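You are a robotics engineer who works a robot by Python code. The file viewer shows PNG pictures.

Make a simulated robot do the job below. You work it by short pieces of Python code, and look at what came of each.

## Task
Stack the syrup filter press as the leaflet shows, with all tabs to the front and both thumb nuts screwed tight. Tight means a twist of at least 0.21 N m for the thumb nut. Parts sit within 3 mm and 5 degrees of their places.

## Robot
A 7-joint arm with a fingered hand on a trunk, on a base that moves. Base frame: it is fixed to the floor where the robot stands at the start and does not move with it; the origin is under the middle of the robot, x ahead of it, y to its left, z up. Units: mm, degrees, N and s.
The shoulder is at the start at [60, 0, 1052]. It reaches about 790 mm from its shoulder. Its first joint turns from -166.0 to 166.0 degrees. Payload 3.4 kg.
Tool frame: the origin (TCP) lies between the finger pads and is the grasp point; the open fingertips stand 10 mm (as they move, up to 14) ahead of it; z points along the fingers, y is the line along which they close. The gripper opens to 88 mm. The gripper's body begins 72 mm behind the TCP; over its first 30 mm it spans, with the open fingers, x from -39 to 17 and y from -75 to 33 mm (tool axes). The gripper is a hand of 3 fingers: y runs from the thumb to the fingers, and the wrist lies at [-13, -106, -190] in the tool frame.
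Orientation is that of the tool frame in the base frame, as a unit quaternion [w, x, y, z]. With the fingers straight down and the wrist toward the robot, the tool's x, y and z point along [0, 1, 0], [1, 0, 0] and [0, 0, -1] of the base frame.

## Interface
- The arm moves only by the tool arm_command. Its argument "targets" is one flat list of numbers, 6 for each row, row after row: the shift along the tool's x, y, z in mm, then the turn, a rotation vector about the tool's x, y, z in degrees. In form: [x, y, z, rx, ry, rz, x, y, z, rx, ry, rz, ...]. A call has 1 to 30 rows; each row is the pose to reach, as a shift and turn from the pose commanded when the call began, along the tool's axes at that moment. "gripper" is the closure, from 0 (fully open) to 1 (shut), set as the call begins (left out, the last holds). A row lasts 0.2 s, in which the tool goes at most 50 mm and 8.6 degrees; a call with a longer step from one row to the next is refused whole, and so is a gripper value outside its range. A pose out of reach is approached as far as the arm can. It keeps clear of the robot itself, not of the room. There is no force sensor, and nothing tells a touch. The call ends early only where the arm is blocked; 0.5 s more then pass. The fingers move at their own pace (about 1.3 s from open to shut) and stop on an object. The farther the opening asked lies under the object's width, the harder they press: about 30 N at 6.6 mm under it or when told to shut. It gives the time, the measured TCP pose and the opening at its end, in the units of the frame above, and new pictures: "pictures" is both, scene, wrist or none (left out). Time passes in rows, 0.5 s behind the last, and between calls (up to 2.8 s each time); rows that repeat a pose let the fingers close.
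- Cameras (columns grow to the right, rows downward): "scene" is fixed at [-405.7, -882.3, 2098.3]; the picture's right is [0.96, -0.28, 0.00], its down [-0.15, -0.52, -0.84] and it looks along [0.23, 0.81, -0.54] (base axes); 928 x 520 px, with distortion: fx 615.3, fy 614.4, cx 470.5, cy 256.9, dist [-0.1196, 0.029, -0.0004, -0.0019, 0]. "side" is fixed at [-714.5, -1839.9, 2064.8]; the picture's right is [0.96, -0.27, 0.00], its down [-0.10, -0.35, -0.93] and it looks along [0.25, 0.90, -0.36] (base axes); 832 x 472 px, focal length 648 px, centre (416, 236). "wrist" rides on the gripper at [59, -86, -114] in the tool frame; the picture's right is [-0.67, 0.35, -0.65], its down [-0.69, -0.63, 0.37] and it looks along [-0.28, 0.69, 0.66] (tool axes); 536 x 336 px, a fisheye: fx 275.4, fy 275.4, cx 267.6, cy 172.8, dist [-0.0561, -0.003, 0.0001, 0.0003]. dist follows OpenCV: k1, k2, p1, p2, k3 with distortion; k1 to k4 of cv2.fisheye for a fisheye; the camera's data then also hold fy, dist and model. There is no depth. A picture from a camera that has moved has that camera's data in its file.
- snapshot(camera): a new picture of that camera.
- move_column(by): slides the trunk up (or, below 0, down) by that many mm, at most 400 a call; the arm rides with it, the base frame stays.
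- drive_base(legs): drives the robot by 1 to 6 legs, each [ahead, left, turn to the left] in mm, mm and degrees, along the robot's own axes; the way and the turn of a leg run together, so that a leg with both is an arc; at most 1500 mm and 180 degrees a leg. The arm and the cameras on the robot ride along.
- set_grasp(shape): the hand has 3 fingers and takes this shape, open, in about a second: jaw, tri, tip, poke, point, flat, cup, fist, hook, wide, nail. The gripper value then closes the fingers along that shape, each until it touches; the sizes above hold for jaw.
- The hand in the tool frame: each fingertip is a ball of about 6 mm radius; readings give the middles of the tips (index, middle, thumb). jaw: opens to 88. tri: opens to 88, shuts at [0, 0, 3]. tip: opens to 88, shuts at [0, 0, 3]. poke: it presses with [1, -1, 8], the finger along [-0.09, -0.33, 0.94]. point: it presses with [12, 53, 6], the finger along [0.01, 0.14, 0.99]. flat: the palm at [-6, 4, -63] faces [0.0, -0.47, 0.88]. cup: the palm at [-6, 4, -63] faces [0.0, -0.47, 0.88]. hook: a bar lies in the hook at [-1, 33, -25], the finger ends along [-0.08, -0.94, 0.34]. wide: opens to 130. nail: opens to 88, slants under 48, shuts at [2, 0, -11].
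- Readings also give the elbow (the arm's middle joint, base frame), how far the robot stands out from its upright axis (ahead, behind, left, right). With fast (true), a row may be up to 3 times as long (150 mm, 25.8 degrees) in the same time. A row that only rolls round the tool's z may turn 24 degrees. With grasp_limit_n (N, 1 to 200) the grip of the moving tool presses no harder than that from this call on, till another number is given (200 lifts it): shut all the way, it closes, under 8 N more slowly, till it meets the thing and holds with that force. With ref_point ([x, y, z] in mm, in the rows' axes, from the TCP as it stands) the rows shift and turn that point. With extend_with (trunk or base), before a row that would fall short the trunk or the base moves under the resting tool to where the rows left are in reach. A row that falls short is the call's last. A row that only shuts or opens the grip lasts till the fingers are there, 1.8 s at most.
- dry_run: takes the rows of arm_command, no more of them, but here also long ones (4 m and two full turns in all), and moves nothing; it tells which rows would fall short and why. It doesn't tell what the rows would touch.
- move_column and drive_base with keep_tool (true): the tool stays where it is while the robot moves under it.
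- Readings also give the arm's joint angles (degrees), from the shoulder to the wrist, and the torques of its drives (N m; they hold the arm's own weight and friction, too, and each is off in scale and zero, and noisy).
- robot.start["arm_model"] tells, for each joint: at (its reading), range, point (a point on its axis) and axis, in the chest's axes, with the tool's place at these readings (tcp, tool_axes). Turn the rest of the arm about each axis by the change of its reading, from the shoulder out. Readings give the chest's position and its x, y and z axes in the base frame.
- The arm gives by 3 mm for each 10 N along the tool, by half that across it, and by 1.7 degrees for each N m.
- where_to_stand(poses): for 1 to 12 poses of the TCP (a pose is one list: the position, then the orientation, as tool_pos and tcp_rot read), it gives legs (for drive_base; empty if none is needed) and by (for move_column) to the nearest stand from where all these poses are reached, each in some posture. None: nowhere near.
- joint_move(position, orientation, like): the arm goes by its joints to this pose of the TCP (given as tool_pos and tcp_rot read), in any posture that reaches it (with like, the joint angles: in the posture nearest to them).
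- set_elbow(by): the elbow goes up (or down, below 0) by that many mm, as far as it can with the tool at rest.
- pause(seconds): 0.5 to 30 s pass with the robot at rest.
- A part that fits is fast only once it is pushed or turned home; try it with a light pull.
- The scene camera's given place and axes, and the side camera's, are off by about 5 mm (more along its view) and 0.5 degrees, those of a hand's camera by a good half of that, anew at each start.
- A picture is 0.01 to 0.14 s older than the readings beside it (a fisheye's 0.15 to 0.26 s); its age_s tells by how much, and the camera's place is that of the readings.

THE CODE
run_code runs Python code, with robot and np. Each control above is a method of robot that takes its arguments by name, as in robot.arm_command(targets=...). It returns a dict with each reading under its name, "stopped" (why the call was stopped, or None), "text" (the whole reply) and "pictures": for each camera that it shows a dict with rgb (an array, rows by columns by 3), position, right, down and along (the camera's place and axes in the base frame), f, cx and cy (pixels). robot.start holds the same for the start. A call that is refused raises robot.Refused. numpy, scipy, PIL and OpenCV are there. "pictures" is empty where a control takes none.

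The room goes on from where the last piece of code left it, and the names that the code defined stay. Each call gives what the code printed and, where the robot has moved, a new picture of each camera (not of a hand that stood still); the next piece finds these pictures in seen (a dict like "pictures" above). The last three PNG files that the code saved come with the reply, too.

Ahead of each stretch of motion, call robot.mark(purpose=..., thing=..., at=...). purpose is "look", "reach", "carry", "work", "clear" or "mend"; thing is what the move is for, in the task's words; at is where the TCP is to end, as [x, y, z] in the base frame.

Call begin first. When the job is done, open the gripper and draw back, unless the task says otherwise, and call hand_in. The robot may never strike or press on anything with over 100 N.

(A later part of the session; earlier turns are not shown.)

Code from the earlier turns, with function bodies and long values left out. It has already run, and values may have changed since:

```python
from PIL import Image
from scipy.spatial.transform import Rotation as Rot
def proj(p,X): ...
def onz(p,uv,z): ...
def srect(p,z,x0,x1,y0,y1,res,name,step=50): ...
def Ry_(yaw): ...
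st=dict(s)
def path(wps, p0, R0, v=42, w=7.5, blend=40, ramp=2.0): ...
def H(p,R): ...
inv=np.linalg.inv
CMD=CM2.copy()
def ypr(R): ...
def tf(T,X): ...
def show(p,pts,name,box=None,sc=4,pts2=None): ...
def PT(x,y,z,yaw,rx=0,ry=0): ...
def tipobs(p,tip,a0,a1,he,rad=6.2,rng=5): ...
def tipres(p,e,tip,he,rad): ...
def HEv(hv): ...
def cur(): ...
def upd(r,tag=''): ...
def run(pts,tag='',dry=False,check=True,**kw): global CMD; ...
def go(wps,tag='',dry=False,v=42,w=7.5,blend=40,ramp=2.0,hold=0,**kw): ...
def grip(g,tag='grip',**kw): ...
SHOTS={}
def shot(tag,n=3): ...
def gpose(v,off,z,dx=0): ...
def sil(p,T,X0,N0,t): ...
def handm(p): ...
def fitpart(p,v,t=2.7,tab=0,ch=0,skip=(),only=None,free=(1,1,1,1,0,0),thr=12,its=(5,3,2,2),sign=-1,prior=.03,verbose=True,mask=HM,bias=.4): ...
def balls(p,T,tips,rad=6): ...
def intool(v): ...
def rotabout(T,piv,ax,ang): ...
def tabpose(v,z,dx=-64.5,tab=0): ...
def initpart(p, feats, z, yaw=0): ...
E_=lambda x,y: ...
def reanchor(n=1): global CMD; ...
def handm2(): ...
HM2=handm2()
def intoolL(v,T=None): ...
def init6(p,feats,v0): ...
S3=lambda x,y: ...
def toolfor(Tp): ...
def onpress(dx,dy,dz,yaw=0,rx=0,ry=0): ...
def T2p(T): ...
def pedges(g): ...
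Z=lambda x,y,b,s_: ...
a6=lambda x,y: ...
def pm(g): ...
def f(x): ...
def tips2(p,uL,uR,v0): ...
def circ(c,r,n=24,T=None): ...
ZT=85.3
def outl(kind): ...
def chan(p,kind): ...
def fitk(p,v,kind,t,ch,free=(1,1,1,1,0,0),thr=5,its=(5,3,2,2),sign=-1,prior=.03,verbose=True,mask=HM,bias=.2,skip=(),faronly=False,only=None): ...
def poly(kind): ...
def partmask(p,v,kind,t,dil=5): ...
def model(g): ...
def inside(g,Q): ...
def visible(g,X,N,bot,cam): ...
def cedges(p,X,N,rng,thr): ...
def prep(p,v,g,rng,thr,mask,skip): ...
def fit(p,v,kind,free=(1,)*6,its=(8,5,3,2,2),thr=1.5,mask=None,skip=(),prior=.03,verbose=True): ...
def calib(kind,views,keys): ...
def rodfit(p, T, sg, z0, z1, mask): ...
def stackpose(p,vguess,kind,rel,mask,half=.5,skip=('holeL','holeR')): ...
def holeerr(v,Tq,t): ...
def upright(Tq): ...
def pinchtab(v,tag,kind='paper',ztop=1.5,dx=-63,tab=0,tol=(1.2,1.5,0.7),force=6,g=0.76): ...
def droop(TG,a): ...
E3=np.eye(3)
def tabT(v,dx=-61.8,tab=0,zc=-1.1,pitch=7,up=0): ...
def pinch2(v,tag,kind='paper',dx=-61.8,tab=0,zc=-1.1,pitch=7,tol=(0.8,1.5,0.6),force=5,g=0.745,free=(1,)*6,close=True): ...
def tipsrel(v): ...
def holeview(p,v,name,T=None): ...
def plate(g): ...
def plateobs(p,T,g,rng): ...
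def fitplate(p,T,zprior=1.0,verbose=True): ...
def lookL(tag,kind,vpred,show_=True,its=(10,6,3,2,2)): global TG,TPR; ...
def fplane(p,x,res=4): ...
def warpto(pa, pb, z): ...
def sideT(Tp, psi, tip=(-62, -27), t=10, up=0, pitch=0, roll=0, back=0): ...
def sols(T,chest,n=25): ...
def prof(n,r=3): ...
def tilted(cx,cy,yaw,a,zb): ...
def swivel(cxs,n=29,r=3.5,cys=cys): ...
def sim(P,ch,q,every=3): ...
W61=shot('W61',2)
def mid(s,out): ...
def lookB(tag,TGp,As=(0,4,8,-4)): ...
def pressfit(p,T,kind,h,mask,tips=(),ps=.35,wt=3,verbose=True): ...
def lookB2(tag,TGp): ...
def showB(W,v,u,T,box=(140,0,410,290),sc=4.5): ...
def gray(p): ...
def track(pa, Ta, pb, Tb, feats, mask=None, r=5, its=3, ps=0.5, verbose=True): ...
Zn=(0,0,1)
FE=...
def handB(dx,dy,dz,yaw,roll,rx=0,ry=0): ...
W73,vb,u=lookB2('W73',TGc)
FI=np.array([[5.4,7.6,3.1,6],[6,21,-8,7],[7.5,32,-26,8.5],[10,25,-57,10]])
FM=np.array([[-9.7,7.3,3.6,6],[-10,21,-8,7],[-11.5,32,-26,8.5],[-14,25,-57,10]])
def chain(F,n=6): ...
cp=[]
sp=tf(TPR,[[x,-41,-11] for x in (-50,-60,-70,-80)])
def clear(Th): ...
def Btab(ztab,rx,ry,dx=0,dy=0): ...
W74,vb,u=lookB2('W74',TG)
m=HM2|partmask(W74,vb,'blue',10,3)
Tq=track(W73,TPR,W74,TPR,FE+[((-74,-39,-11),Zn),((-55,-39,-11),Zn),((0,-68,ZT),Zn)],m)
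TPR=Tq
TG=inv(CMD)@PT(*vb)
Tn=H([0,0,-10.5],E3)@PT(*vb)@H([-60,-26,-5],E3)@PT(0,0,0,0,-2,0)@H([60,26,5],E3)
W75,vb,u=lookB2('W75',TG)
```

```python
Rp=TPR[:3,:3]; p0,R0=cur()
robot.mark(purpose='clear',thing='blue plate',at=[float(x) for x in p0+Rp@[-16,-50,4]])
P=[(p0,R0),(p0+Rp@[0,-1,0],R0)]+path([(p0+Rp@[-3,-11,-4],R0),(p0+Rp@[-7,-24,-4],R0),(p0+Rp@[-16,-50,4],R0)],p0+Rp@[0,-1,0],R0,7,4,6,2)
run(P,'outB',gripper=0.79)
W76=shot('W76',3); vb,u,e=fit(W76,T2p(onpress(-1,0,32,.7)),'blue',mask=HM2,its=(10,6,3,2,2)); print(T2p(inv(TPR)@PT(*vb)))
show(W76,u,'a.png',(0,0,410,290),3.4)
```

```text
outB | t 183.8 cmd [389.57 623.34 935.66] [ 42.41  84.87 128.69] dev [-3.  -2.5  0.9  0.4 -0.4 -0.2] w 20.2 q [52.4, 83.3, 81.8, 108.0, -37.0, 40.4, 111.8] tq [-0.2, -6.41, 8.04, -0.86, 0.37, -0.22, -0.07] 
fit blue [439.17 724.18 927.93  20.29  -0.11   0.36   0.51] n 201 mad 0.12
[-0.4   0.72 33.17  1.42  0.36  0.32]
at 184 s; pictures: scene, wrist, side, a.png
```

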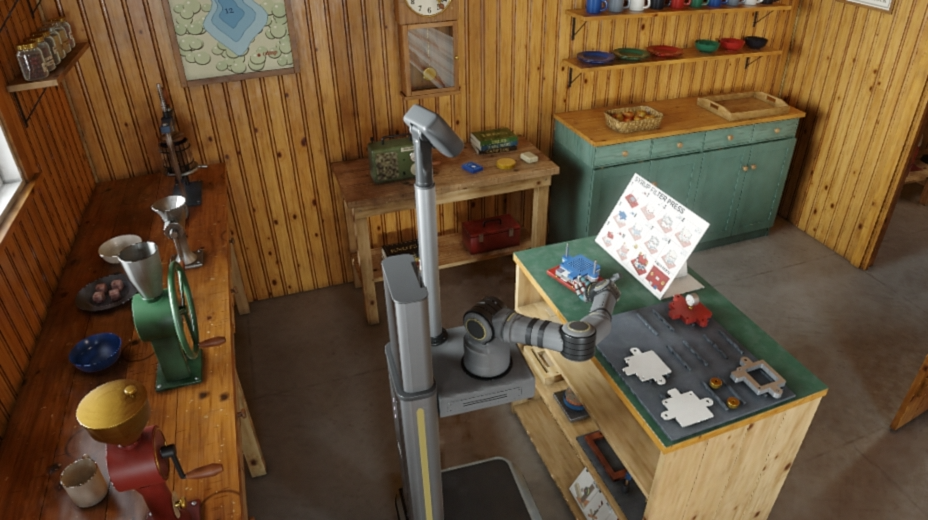

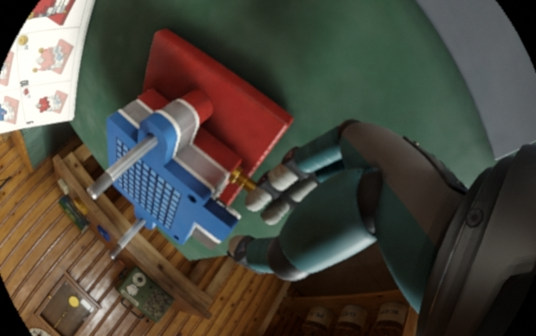

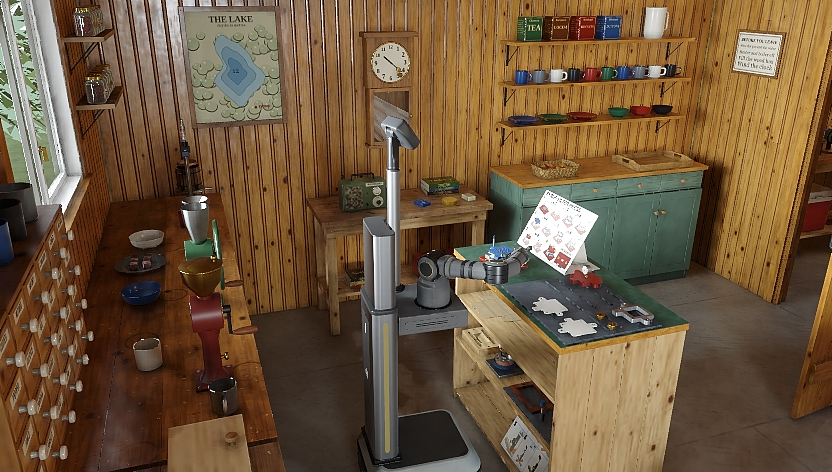

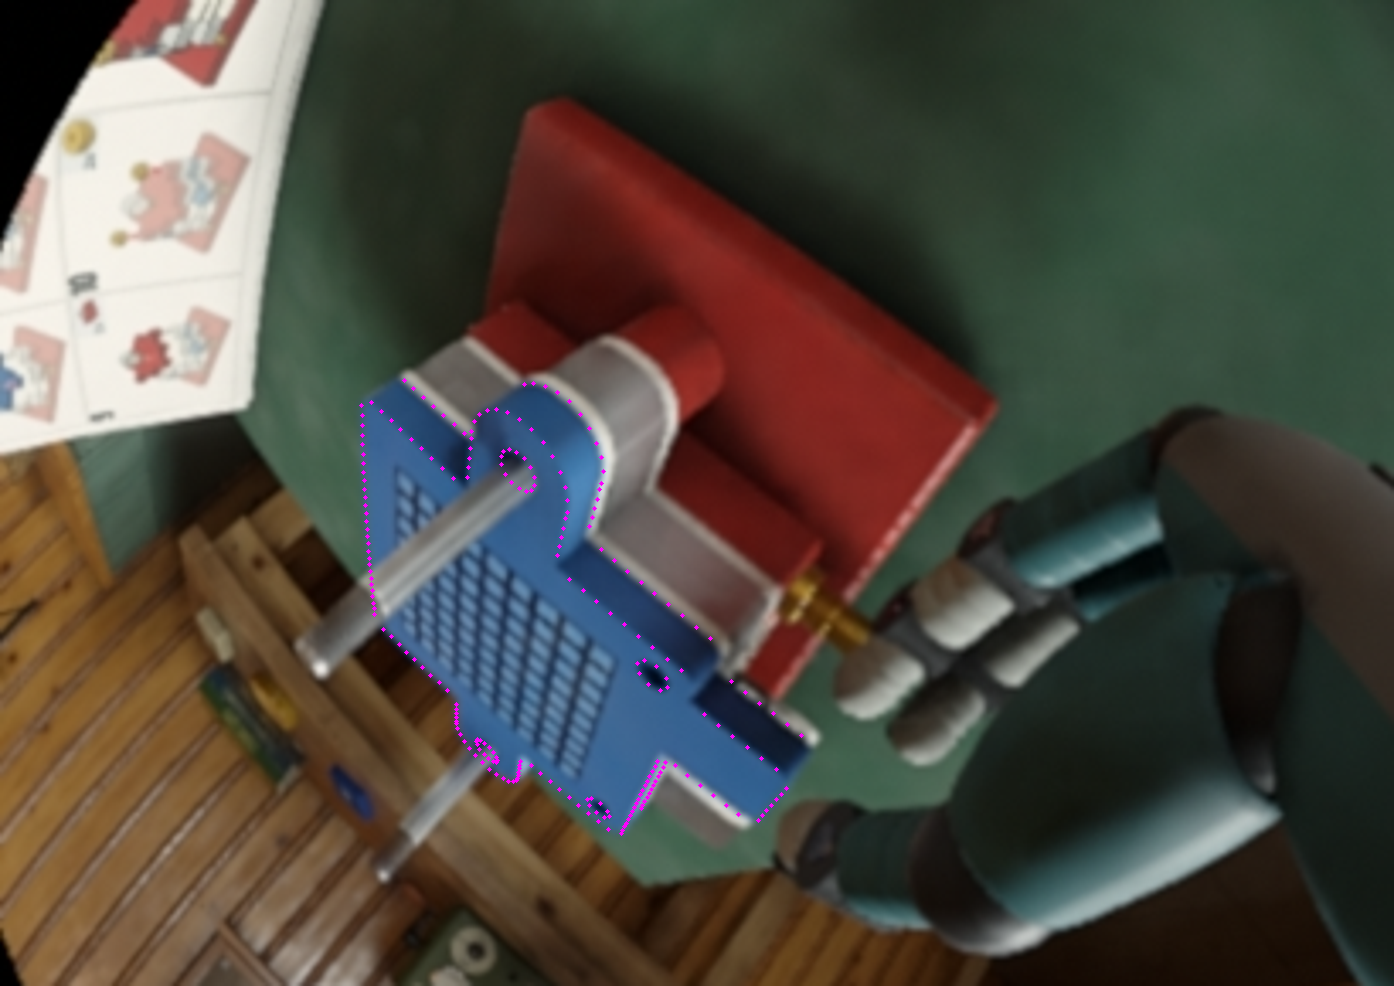

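```python
STACK=[3,16,3,10]
TPR=PT(435.5,725,894.8,20.2,0,0)
vB,u,e=fit(W61,[437,250,879,4.8,0,0],'paper',free=(1,1,0,1,0,0),mask=HM2,its=(6,4,3,2))
vF2=np.array([722,90,891.5,3,0,0]); vD=np.array([456,62,879,-88,0,0])
poses={'B':tabT(vB),'D':tabT(vD),'F2':gpose(vF2,1.5,886,dx=-42),'F2up':gpose(vF2,1.5,930,dx=-42),'pL':tabT(T2p(onpress(0,0,ZT+18)),pitch=0),'pLlow':tabT(T2p(onpress(0,0,38)),pitch=3),'pF':gpose(T2p(TPR),1.5,1005,dx=-42),'cap':(np.array([700,430,930.]),Ry_(4)),'nut':(np.array([587,42,882.]),Ry_(0))}
for base in [(21,378),(21,345),(21,320)]:
    print(base)
    for k,(p,R) in poses.items():
        s=sols(H(p,R),np.array([*base,1054.]),8); print('  ',k,(round(s[0][0]),max(round(x[1][3]) for x in s),s[0][1].round()) if s else None)
```

```text
fit paper [439.75 242.3  879.     3.66   0.     0.     0.35] n 115 mad 0.33
(21, 378)
   B (16, 131, array([ -68.,   61.,  -85.,  131., -144.,  -41., -134.]))
   D (8, 51, array([   5.,   73.,  -59.,   51., -148., -107.,  -54.]))
   F2 None
   F2up None
   pL (21, 70, array([-92.,  48., -55.,  70.,   3.,  94., 112.]))
   pLlow (27, 73, array([-88.,  52., -49.,  73.,   5.,  88., 114.]))
   pF (37, 110, array([  1.,  14.,  59., 110., -52.,  42.,  67.]))
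   cap (63, 65, array([ -9.,  47., -10.,  65.,  12.,  31.,  -7.]))
   nut (55, 60, array([ 19.,  63., -44.,  60.,  80.,  56., -76.]))
(21, 345)
   B (16, 131, array([-74.,  93., -94., 131.,  65.,  66.,  31.]))
   D (12, 60, array([  0.,  67., -52.,  60.,  26., 103., 131.]))
   F2 (35, 37, array([ 29.,  68.,   2.,  37.,  24.,  46., -45.]))
   F2up (31, 33, array([ 23.,  66., -19.,  33.,  44.,  54., -47.]))
   pL (14, 57, array([-90.,  58., -62.,  57.,  14., 101., 109.]))
   pLlow (19, 60, array([-70.,  51., -17.,  60., -14.,  96., 127.]))
   pF (44, 103, array([-104.,   22.,  -57.,  103.,   -3.,   33.,   36.]))
   cap (43, 64, array([-42.,  75., -82.,  64.,  91.,  56., -30.]))
   nut (68, 70, array([ 33.,  50.,  -9.,  70.,  48.,  39., -69.]))
(21, 320)
   B (16, 131, array([ -80.,   78.,  -90.,  131., -129.,  -58., -136.]))
   D (11, 65, array([ -7.,  68., -60.,  65.,  33., 104., 129.]))
   F2 (44, 46, array([ 12.,  67., -37.,  46.,  67.,  50., -57.]))
   F2up (42, 44, array([ 14.,  63., -33.,  44.,  58.,  53., -52.]))
   pL (4, 43, array([-87.,  72., -84.,  43.,  37., 111., 103.]))
   pLlow (4, 47, array([ 134.,  -62., -140.,   47.,  -56.,  111.,  141.]))
   pF (50, 97, array([  -5.,   35.,   69.,   97.,  108.,  -59., -102.]))
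   cap (60, 62, array([-27.,  53., -31.,  62.,  32.,  35., -10.]))
   nut (71, 76, array([ 40.,  46.,   6.,  76.,  34.,  32., -62.]))
at 184 s; pictures: none, as the robot has not moved
```

```python
vB=np.array([439,246,879,4,0,0.]); pg,Rg=tabT(vB,up=24,dx=-65)
robot.mark(purpose='reach',thing='filter paper',at=[float(x) for x in tabT(vB)[0]])
r=robot.drive_base(legs=[[93,-30,0]],keep_tool=True); upd(r,'drive'); print(st['robot x, y, heading'],st['elbow'],r['stopped'])
p0,R0=cur(); rv=Rot.from_matrix(R0.T@Rg).as_rotvec(); Ri=lambda s:R0@Rot.from_rotvec(rv*s).as_matrix()
wps=[(np.array([392,545,958.]),Ri(.12)),(np.array([378,290,945.]),Ri(.9)),(pg,Rg)]
P=path(wps,p0,R0,36,7,45,2); print(len(P)); sim(P,np.array(st['chest position']),np.array(st['joint angles']),3); d=run(P,'t',dry=True)
```

```text
drive | t 186.7 cmd [389.57 623.34 935.66] [ 42.41  84.87 128.69] dev [-1.6 -1.8 -0.8  0.4 -0.4 -0.1] w 20.2 q [57.2, 75.1, 80.2, 129.9, -40.5, 24.2, 122.0] tq [0.15, -5.68, 7.16, -0.58, 0.31, -0.32, 0.0] 
[26.3, 350.4, -0.1] [249.0, 154.5, 1116.6] None
17
0 [ 58.  73.  82. 130. -40.  27. 123.] 0.0 [ 245.  152. 1125.]
3 [ 73.  64.  92. 130. -36.  46. 123.] 0.0 [ 187.  134. 1169.]
6 [ 79.  53.  98. 128. -38.  61. 124.] 0.0 [ 158.  153. 1215.]
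9 [ 82.  43. 100. 127. -43.  72. 124.] 0.0 [ 140.  180. 1249.]
12 [ 84.  33.  98. 128. -52.  78. 124.] 0.0 [ 133.  212. 1275.]
15 [ 76.  29.  83. 132. -67.  77. 129.] 0.0 [ 150.  230. 1280.]
16 [ 73.  30.  79. 133. -69.  77. 131.] 0.0 [ 155.  228. 1278.]
DRY 17 every row is in reach
fingertips at the last pose, as now bent (base frame): [[378.0, 226.0, 897.0], [364.0, 224.0, 900.0], [371.0, 256.0, 900.0]]
at 187 s; pictures: scene, wrist, side
```

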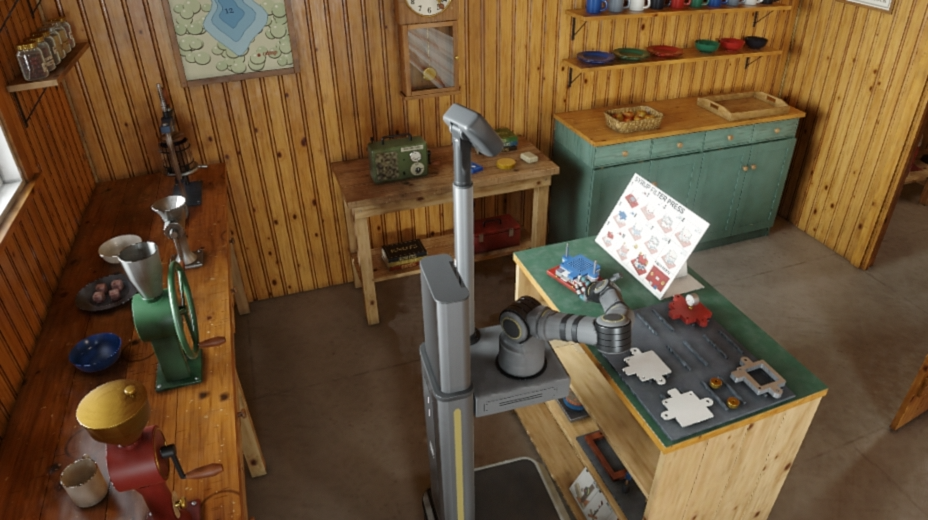

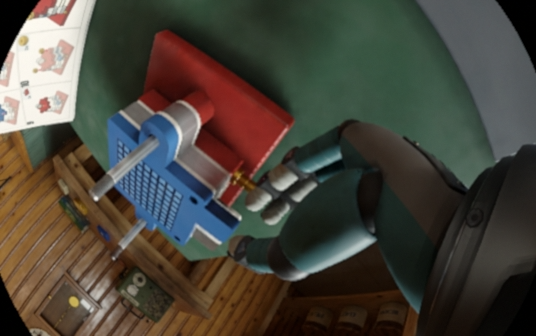

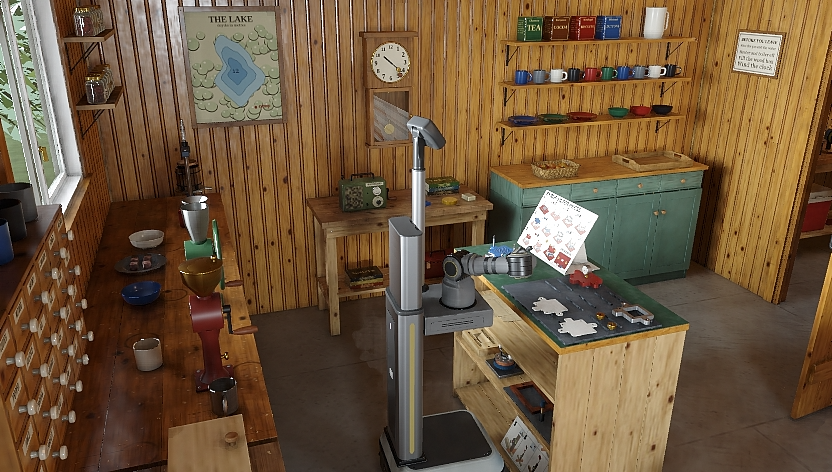

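```python
run(P,'preP3',gripper=0.5); print(st['elbow'])
W77=shot('W77',2); vB,u,e=fit(W77,vB,'paper',mask=HM2,its=(14,10,6,3,2,2)); tipsrel(vB)
show(W77,u,'a.png',(0,0,536,336),2.5,balls(W77,CMD,st['fingertips']))
```

```text
preP3 | t 191.2 cmd [374.5  241.49 904.53] [-86.   0.  -7.] dev [-1.1 -0.3 -1.5  0.4 -0.6 -0.1] w 43.6 q [73.8, 27.2, 78.4, 132.9, -68.2, 73.6, 130.0] tq [-0.5, -3.27, 2.71, -4.11, -0.41, 0.31, 0.01] 
[151.1, 237.8, 1285.2]
fit paper [438.24 244.59 879.58   3.97  -0.13   0.48   0.17] n 184 mad 0.12
tips in part [[-59.8, -26.8, 20.3], [-72.6, -26.3, 21.9], [-63.4, 30.8, 22.7]]
at 191 s; pictures: scene, wrist, side, a.png
```

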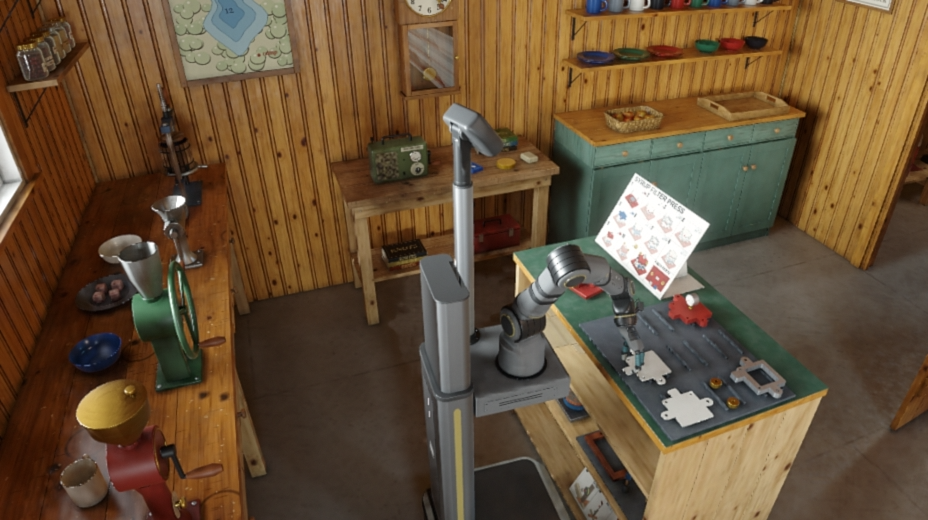

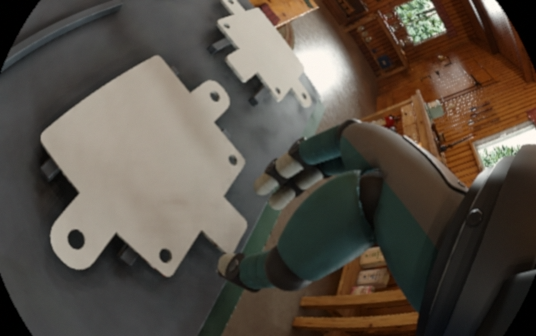

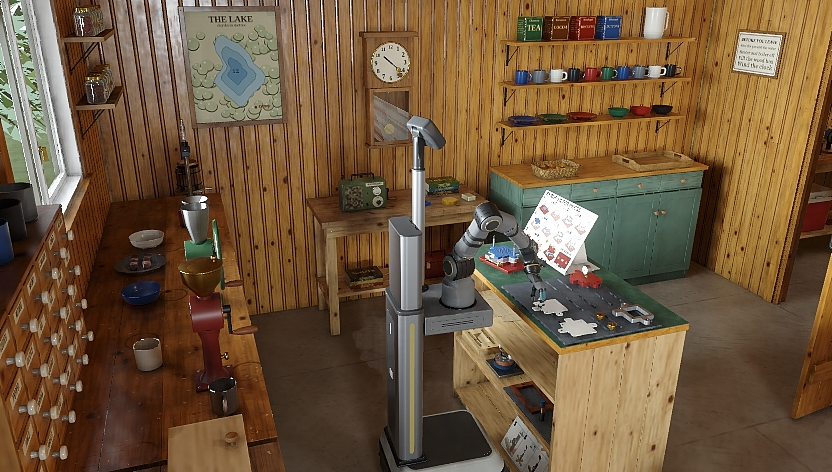

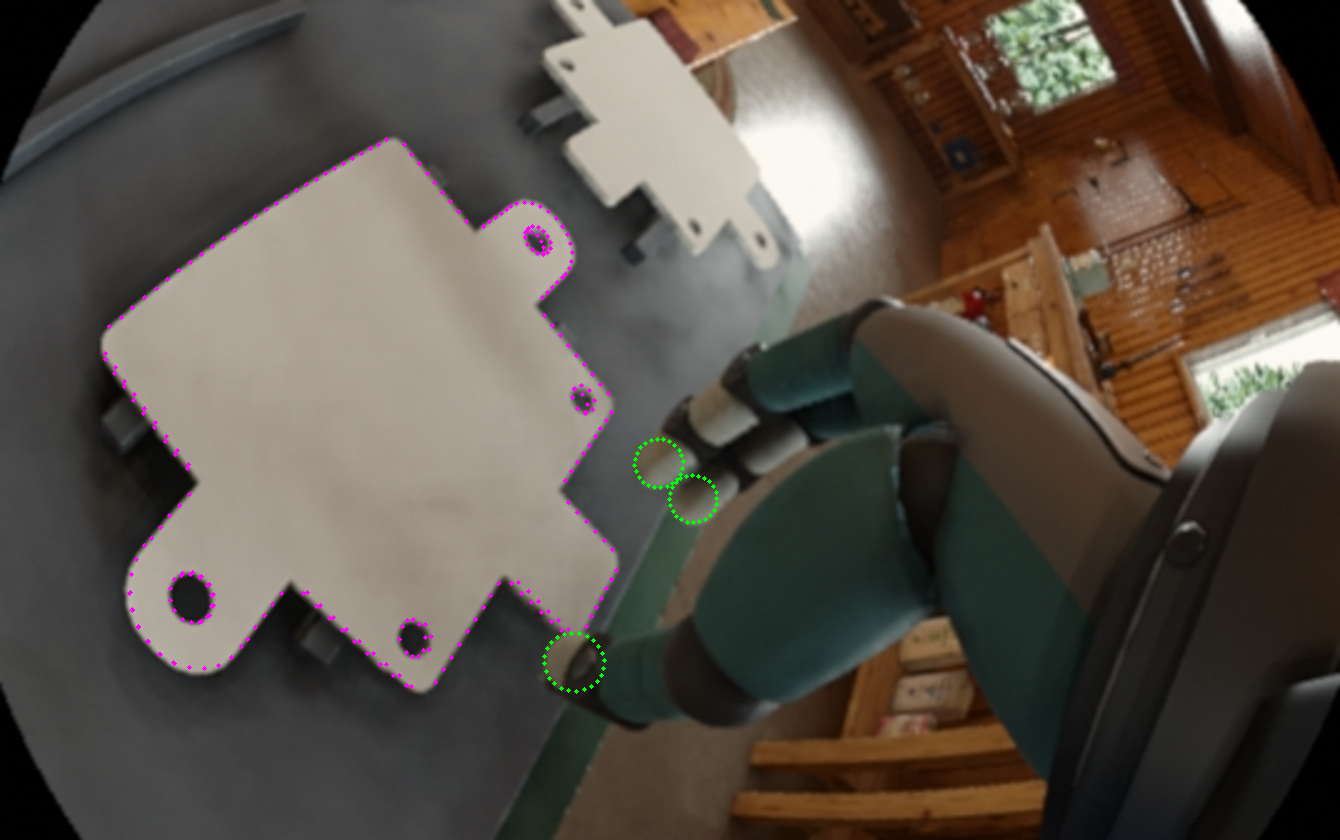

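```python
vB=pinch2(vB,'P3',force=8)
```

```text
atP3 | t 192.4 cmd [376.44 240.31 881.63] [-86.03  -0.13  -7.48] dev [-0.9 -2.3 -0.8  0.3 -0.5 -0.2] w 43.6 q [66.8, 31.3, 70.4, 132.5, -72.7, 73.5, 133.9] tq [-0.33, -3.5, 2.86, -3.34, -0.24, 0.08, 0.03] 
fit paper [438.64 246.5  879.59   3.93  -0.13   0.15   0.19] n 165 mad 0.1
off [ 1.06 -1.92  0.21]
fixP3 | t 193.2 cmd [377.33 242.29 881.28] [-86.07  -0.13  -7.15] dev [-1.  -2.7 -2.4  0.3 -0.3 -0. ] w 44.8 q [66.1, 31.4, 70.3, 132.3, -72.7, 73.7, 134.3] tq [0.02, -3.93, 3.75, -2.8, 0.01, -0.4, -0.02] 
fit paper [437.93 246.33 881.21   3.98  -0.01   0.01   0.15] n 165 mad 0.12
off [-0.9   0.18 -1.37]
grip | t 194.7 cmd [377.33 242.29 881.28] [-86.07  -0.13  -7.15] dev [-0.8 -2.7 -2.5  0.4 -0.4 -0. ] w 26.0 q [66.2, 31.4, 70.4, 132.4, -72.7, 73.5, 134.4] tq [-0.61, -3.83, 2.94, -2.14, 0.2, -0.1, -0.02] 
[[5.5, 18.9, 3.0], [-9.9, 20.3, 3.5], [0.1, -17.1, 1.5]]
fit paper [438.49 245.53 880.99   4.08  -0.25   0.27   0.18] n 163 mad 0.1
[60.8   0.96 -7.33 -0.13  6.89 -0.15]
tips in part [[-56.2, -17.8, -3.7], [-71.5, -19.1, -2.3], [-61.3, 18.2, -1.4]]
at 195 s; pictures: scene, wrist, side, a.png
```

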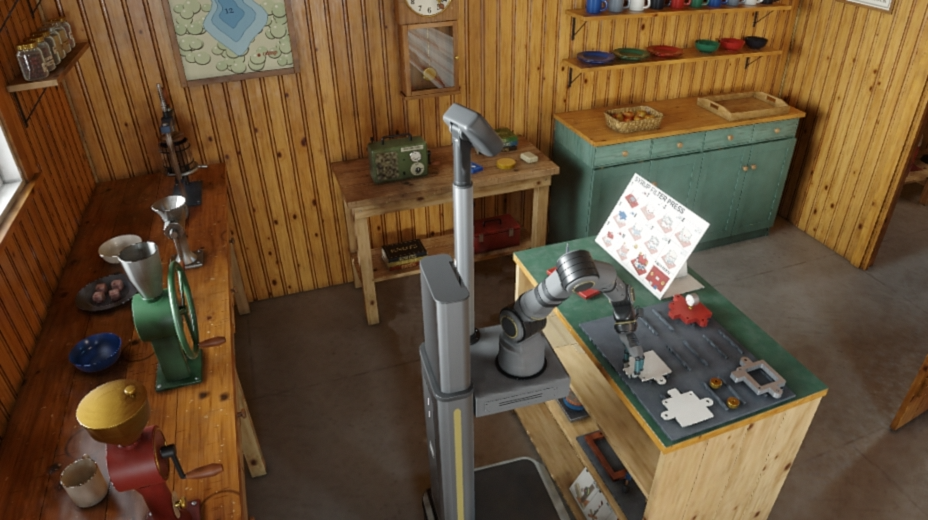

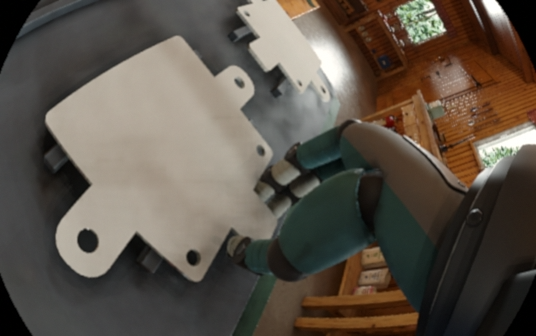

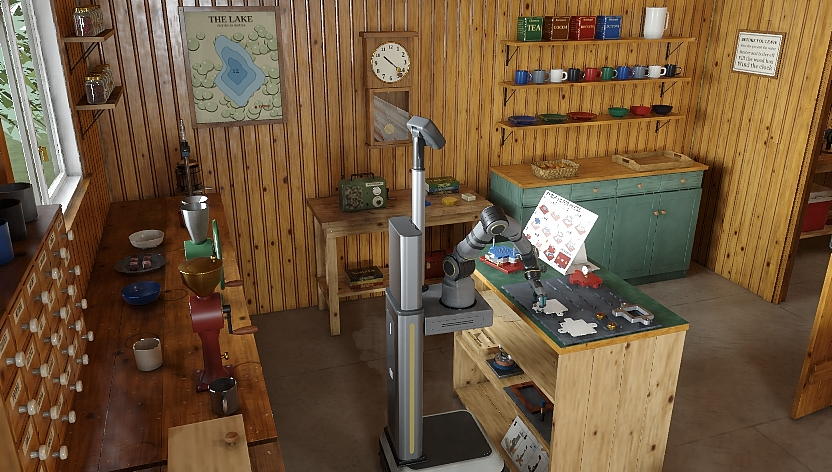

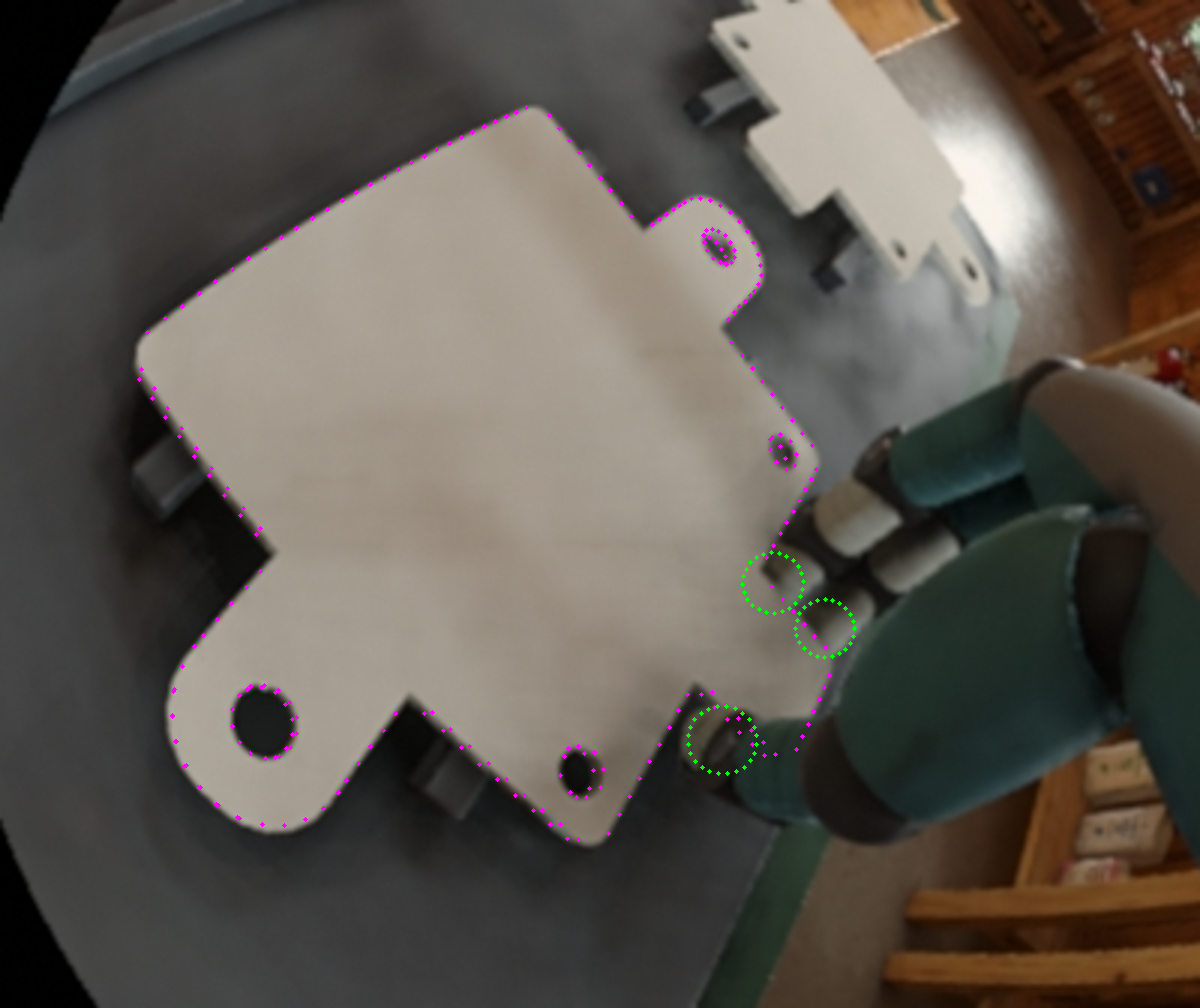

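```python
TG=inv(CMD)@PT(*vB)
robot.mark(purpose='carry',thing='filter paper',at=[float(x) for x in toolfor(onpress(0,0,35))[0]])
go([(CMD[:3,3]+[0,0,26],CMD[:3,:3])],'liftP3',v=6,ramp=1.5)
def lookP(tag,TGp,kind='paper',As=(0,4,8,-3),mask=None):
    W=shot(tag,2); res=[]
    for a in As:
        v_,u_,e_=fit(W,T2p(CMD@droop(TGp,a)),kind,mask=HM2 if mask is None else mask,its=(12,8,5,3,2,2),verbose=False); res.append((len(e_),v_,u_))
    n,v,u=max(res,key=lambda r:r[0]); print(kind,v,n,'change in hand',T2p(inv(TGp)@inv(CMD)@PT(*v))); tipsrel(v); print(st['fingertips'])
    show(W,u,'a.png',(0,0,400,336),3,balls(W,CMD,st['fingertips'])); return W,v
W78,vB=lookP('W78',TG)
```

```text
liftP3 | t 196.3 cmd [377.33 242.29 907.28] [-86.07  -0.13  -7.15] dev [-2.  -1.1 -4.9  0.4 -0.4  0.1] w 25.1 q [72.3, 27.3, 77.4, 132.1, -68.0, 74.1, 129.9] tq [0.18, -3.84, 3.42, -3.78, -0.22, 0.35, -0.01] 
paper [438.73 245.58 904.99   3.9   -3.23   2.54] 163 change in hand [ 0.25  0.04 -1.99 -0.19 -2.98  2.27]
tips in part [[-56.2, -17.8, -4.8], [-71.6, -19.3, -4.2], [-61.1, 17.3, -1.8]]
[[5.5, 18.9, 3.0], [-9.9, 20.3, 3.5], [0.6, -16.4, 2.3]]
at 196 s; pictures: scene, wrist, side, a.png
```

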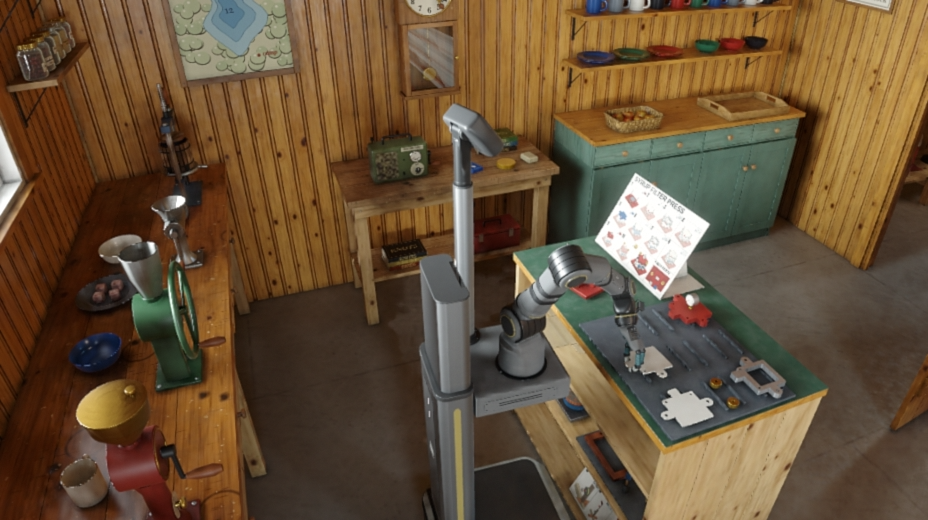

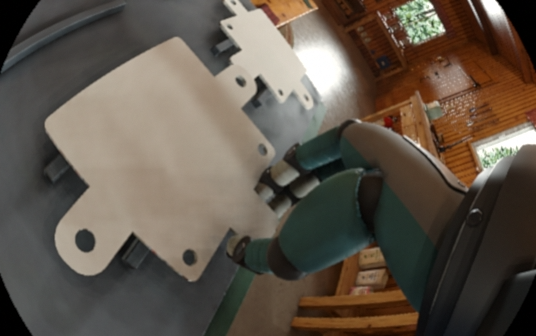

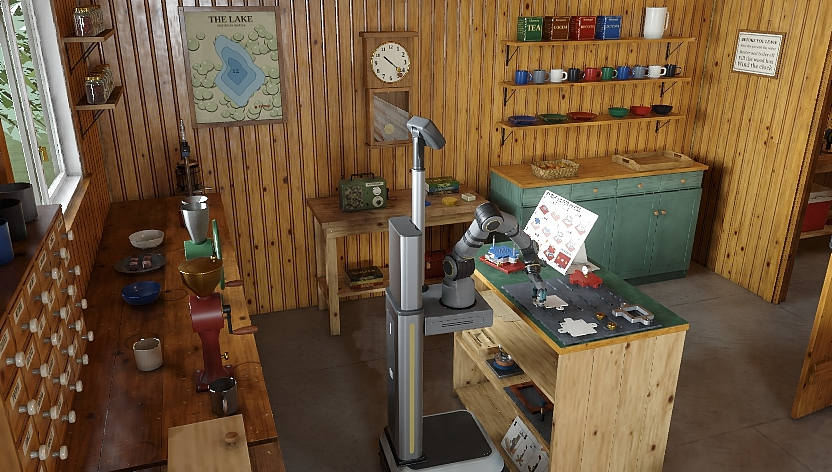

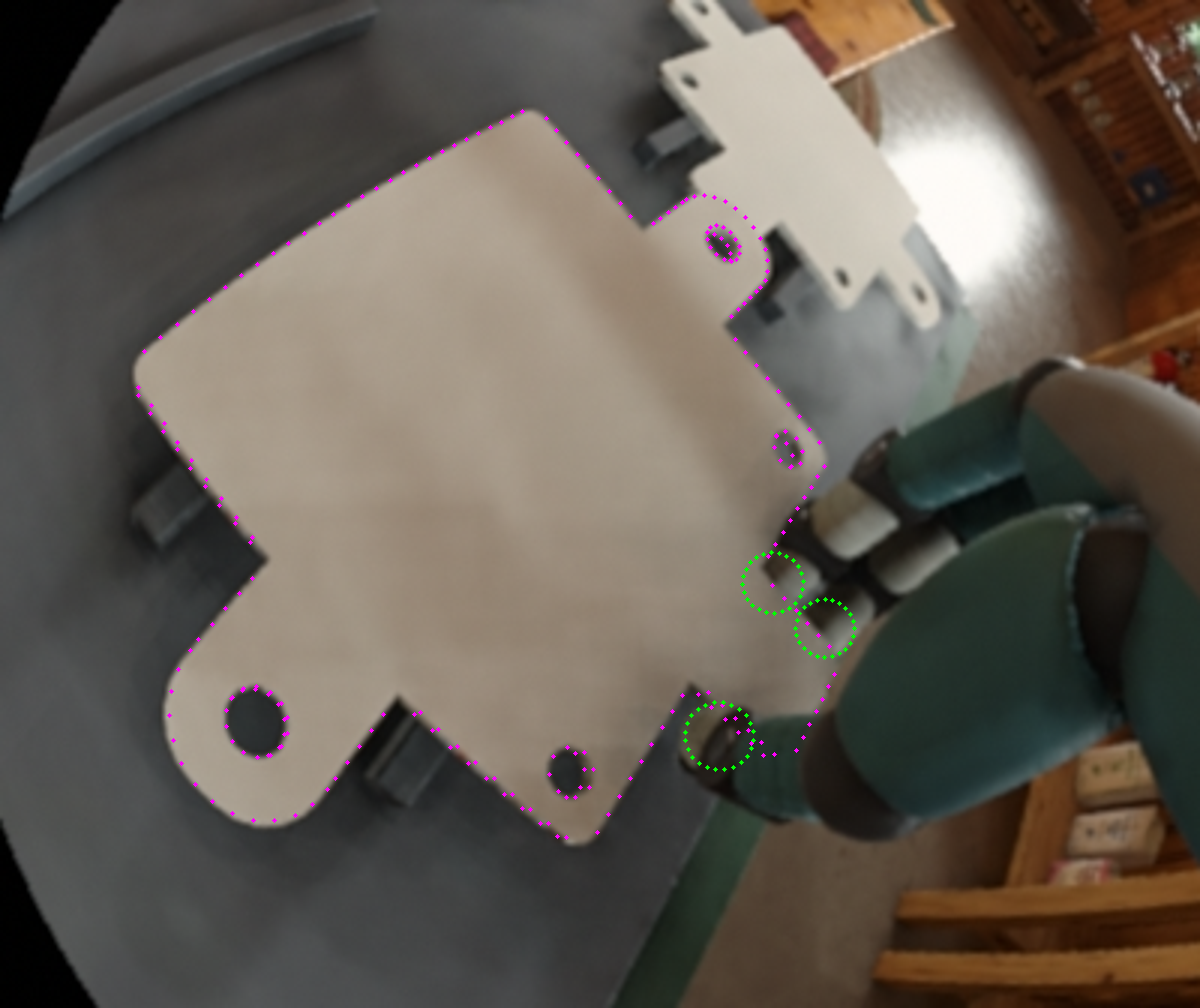

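```python
TG=inv(CMD)@PT(*vB)
wps=[toolfor(PT(440,300,955,6,-1.5,1)),toolfor(PT(440,540,1015,14,0,-1)),toolfor(onpress(0,0,ZT+3+22,0,0,-1))]
P=path(wps,*cur(),23,3,70,3); print(len(P)); sim(P,np.array(st['chest position']),np.array(st['joint angles']),6)
run(P,'toPress'); print(st['elbow'])
W79,vB=lookP('W79',TG)
Tq=fitplate(W79,TPR); h=holeerr(vB,Tq,3)
```

```text
25
0 [ 72.  27.  79. 131. -66.  75. 129.] 0.0 [ 153.  241. 1284.]
6 [ 70.  22.  96. 127. -52.  84. 130.] 0.0 [ 147.  272. 1298.]
12 [ 31.  25.  81. 111. -46.  95. 139.] 0.0 [ 198.  317. 1289.]
18 [ -6.  41.  68.  87. -53. 109. 148.] 0.0 [ 260.  397. 1243.]
24 [-36.  52.  51.  56. -56. 115. 141.] 0.0 [ 247.  497. 1196.]
toPress | t 202.5 cmd [ 377.49  704.55 1003.65] [-69.64   3.1   -3.61] dev [-2.3 -2.   0.6  0.5 -0.6 -0.1] w 22.4 q [-39.1, 46.6, 39.0, 59.7, -46.6, 109.8, 138.8] tq [0.12, -10.12, 2.88, -4.32, -0.2, 0.21, 0.03] 
[232.4, 496.2, 1215.8]
paper [ 437.47  724.66 1009.87   26.22   -2.91  -17.95] 58 change in hand [  1.82  -1.     4.74   6.02  -2.8  -16.96]
tips in part [[-60.6, -9.5, 7.4], [-72.5, -8.0, 13.8], [-60.3, 26.4, 13.4]]
[[4.8, 17.9, 3.7], [-8.8, 17.4, 2.2], [-0.3, -18.1, 1.9]]
plate [437.27 723.61 895.01  19.95] n 71 mad 0.07
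hole-tip [[-5.4   0.44 23.31]
 [ 8.37  1.31 30.1 ]] rel [  0.55   0.92 114.86   6.27  -2.91 -17.95]
at 202 s; pictures: scene, wrist, side, a.png
```

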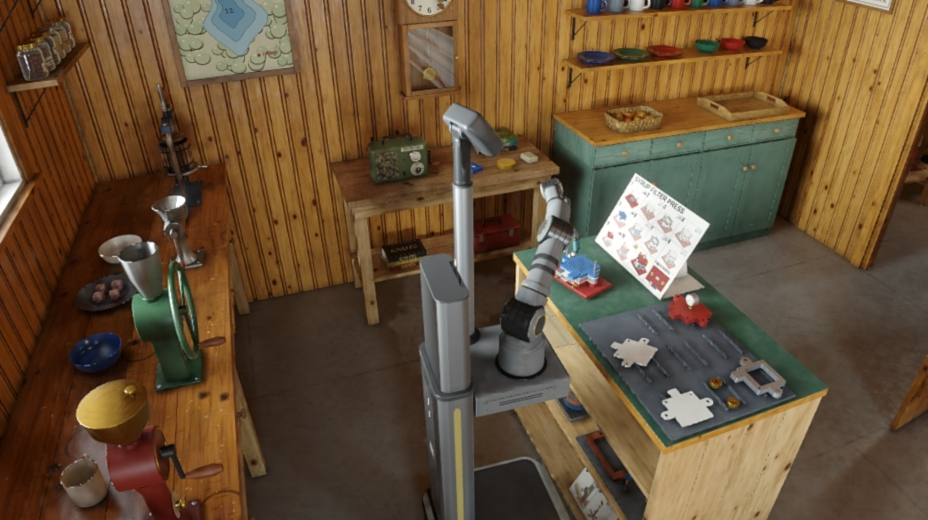

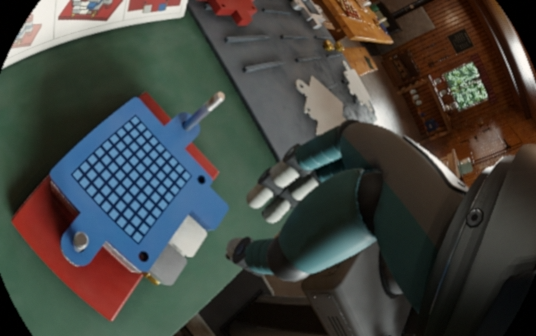

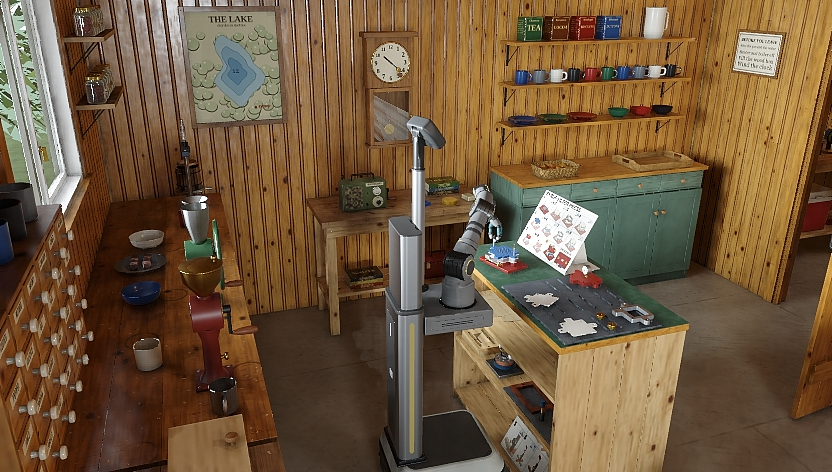

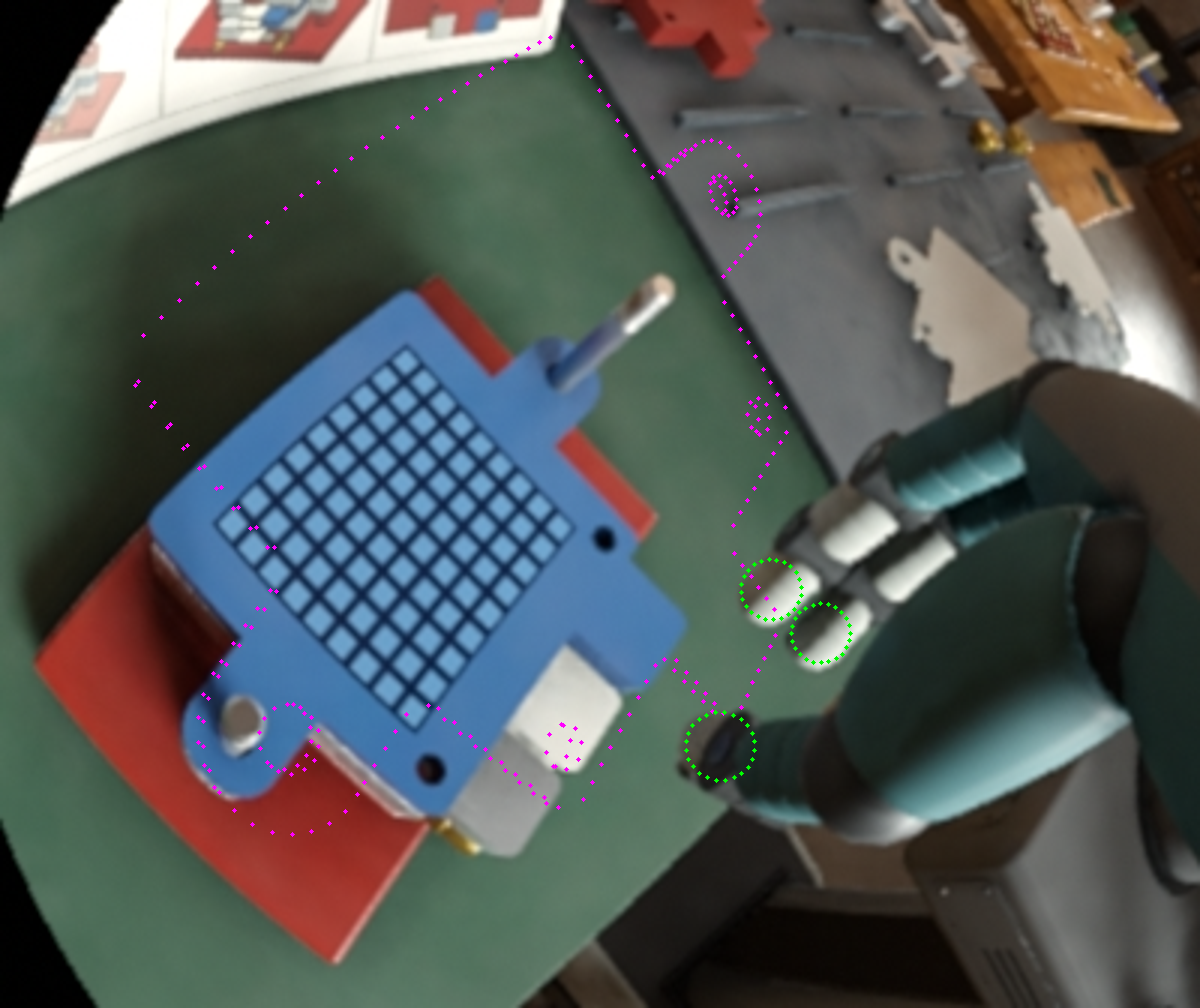

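```python
srect(W79,872,300,560,180,460,.35,'b.png',20)
ims=[]
for k,v0 in [('W11',[718,256,879,3,0,0]),('W12',[718,256,885,3,0,-6])]:
    p=SHOTS[k]; res=[]
    for dz,a in [(0,0),(4,6),(8,8),(12,0),(6,12),(10,4),(3,3),(6,0)]:
        v_,u_,e_=fit(p,np.array(v0)*[1,1,0,1,0,0]+[0,0,879+dz,0,0,a],'paper',mask=HM2,its=(14,10,6,3,2,2),verbose=False); res.append((len(e_),v_,u_))
    n,v_,u_=max(res,key=lambda r:r[0]); print(k,n,v_,ypr(p['T'][:3,:3]),tf(inv(PT(*v_))@p['T'],p['tips']).round(1).tolist())
    show(p,u_,'a.png',(0,0,400,336),2,balls(p,p['T'],p['tips'])); ims.append(np.array(Image.open('a.png')))
Image.fromarray(np.hstack(ims)).save('a.png')
for k in ['W16','W17','W18','W19','W20','gripA','gripA2','W45','W46','W47','W48','W49']:
    p=SHOTS[k]; res=[]
    for a in (7,3,0,-4,-8):
        T=p['T']@H([0,0,0],Ry_(-90).T@np.eye(3)) if False else p['T']@inv(H(*tabT(np.zeros(6),pitch=a)))
        v_,u_,e_=fit(p,T2p(T),'paper',mask=HM2,its=(12,8,5,3,2,2),verbose=False); res.append((len(e_),v_))
    n,v_=max(res,key=lambda r:r[0]); print(k,n,'pitch',intoolL(v_,p['T'])[3:].round(1),tf(inv(PT(*v_))@p['T'],p['tips']).round(1).tolist())
```

```text
W11 183 [718.07 261.6  879.37   3.02   0.03   0.16] [-86.24   0.     0.  ] [[-58.2, -27.3, 15.2], [-72.7, -28.0, 15.1], [-64.6, 27.2, 16.1]]
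W12 44 [716.78 253.14 870.78   1.77  -2.38  -6.44] [-86.98   0.     0.  ] [[-55.9, 0.1, 11.4], [-69.6, -0.6, 12.6], [-60.3, 9.4, 13.2]]
W16 165 pitch [ 0.2 -0.2  0.6] [[-57.6, -18.8, -1.5], [-72.7, -19.1, -1.6], [-63.7, 18.4, -0.9]]
W17 167 pitch [ 0.5 -3.7  0.8] [[-57.5, -19.0, -0.4], [-72.5, -19.4, -1.5], [-63.7, 18.2, -0.4]]
W18 167 pitch [ 0.5 -3.7  0.8] [[-57.5, -19.0, -0.4], [-72.5, -19.4, -1.5], [-63.7, 18.2, -0.4]]
W19 168 pitch [ 0.6 -8.5  0.8] [[-57.8, -19.1, 0.1], [-72.7, -19.4, -2.3], [-64.0, 18.1, -0.5]]
W20 167 pitch [ 0.6 -9.   0.7] [[-57.9, -19.1, 0.1], [-72.8, -19.4, -2.4], [-64.0, 18.2, -0.6]]
gripA 163 pitch [0.8 0.1 0.3] [[-58.8, -19.1, -2.8], [-73.7, -18.9, -2.7], [-63.7, 17.6, -2.0]]
gripA2 169 pitch [-1.4  8.  -0.5] [[-57.7, -19.3, -3.1], [-71.8, -19.7, -1.8], [-60.6, 17.9, -0.7]]
W45 168 pitch [ 0.8 -2.1 -0.5] [[-57.8, -19.8, -0.7], [-71.8, -19.8, -2.4], [-60.8, 18.0, -0.8]]
W46 170 pitch [ 0.8 -1.7 -0.9] [[-57.4, -18.4, -1.8], [-71.3, -20.4, -1.2], [-60.8, 17.9, -0.9]]
W47 166 pitch [ 1.1 -5.6  0.3] [[-57.5, -18.8, -0.9], [-71.9, -19.0, -0.7], [-61.4, 17.6, -0.2]]
W48 162 pitch [ 1.1 -6.4  0.3] [[-57.6, -18.8, -1.0], [-72.0, -19.1, -1.0], [-61.5, 17.6, -0.5]]
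W49 162 pitch [ 1.1 -6.5  0.4] [[-57.6, -18.8, -1.0], [-72.0, -19.1, -1.0], [-61.5, 17.6, -0.5]]
at 202 s; pictures: b.png, a.png
```

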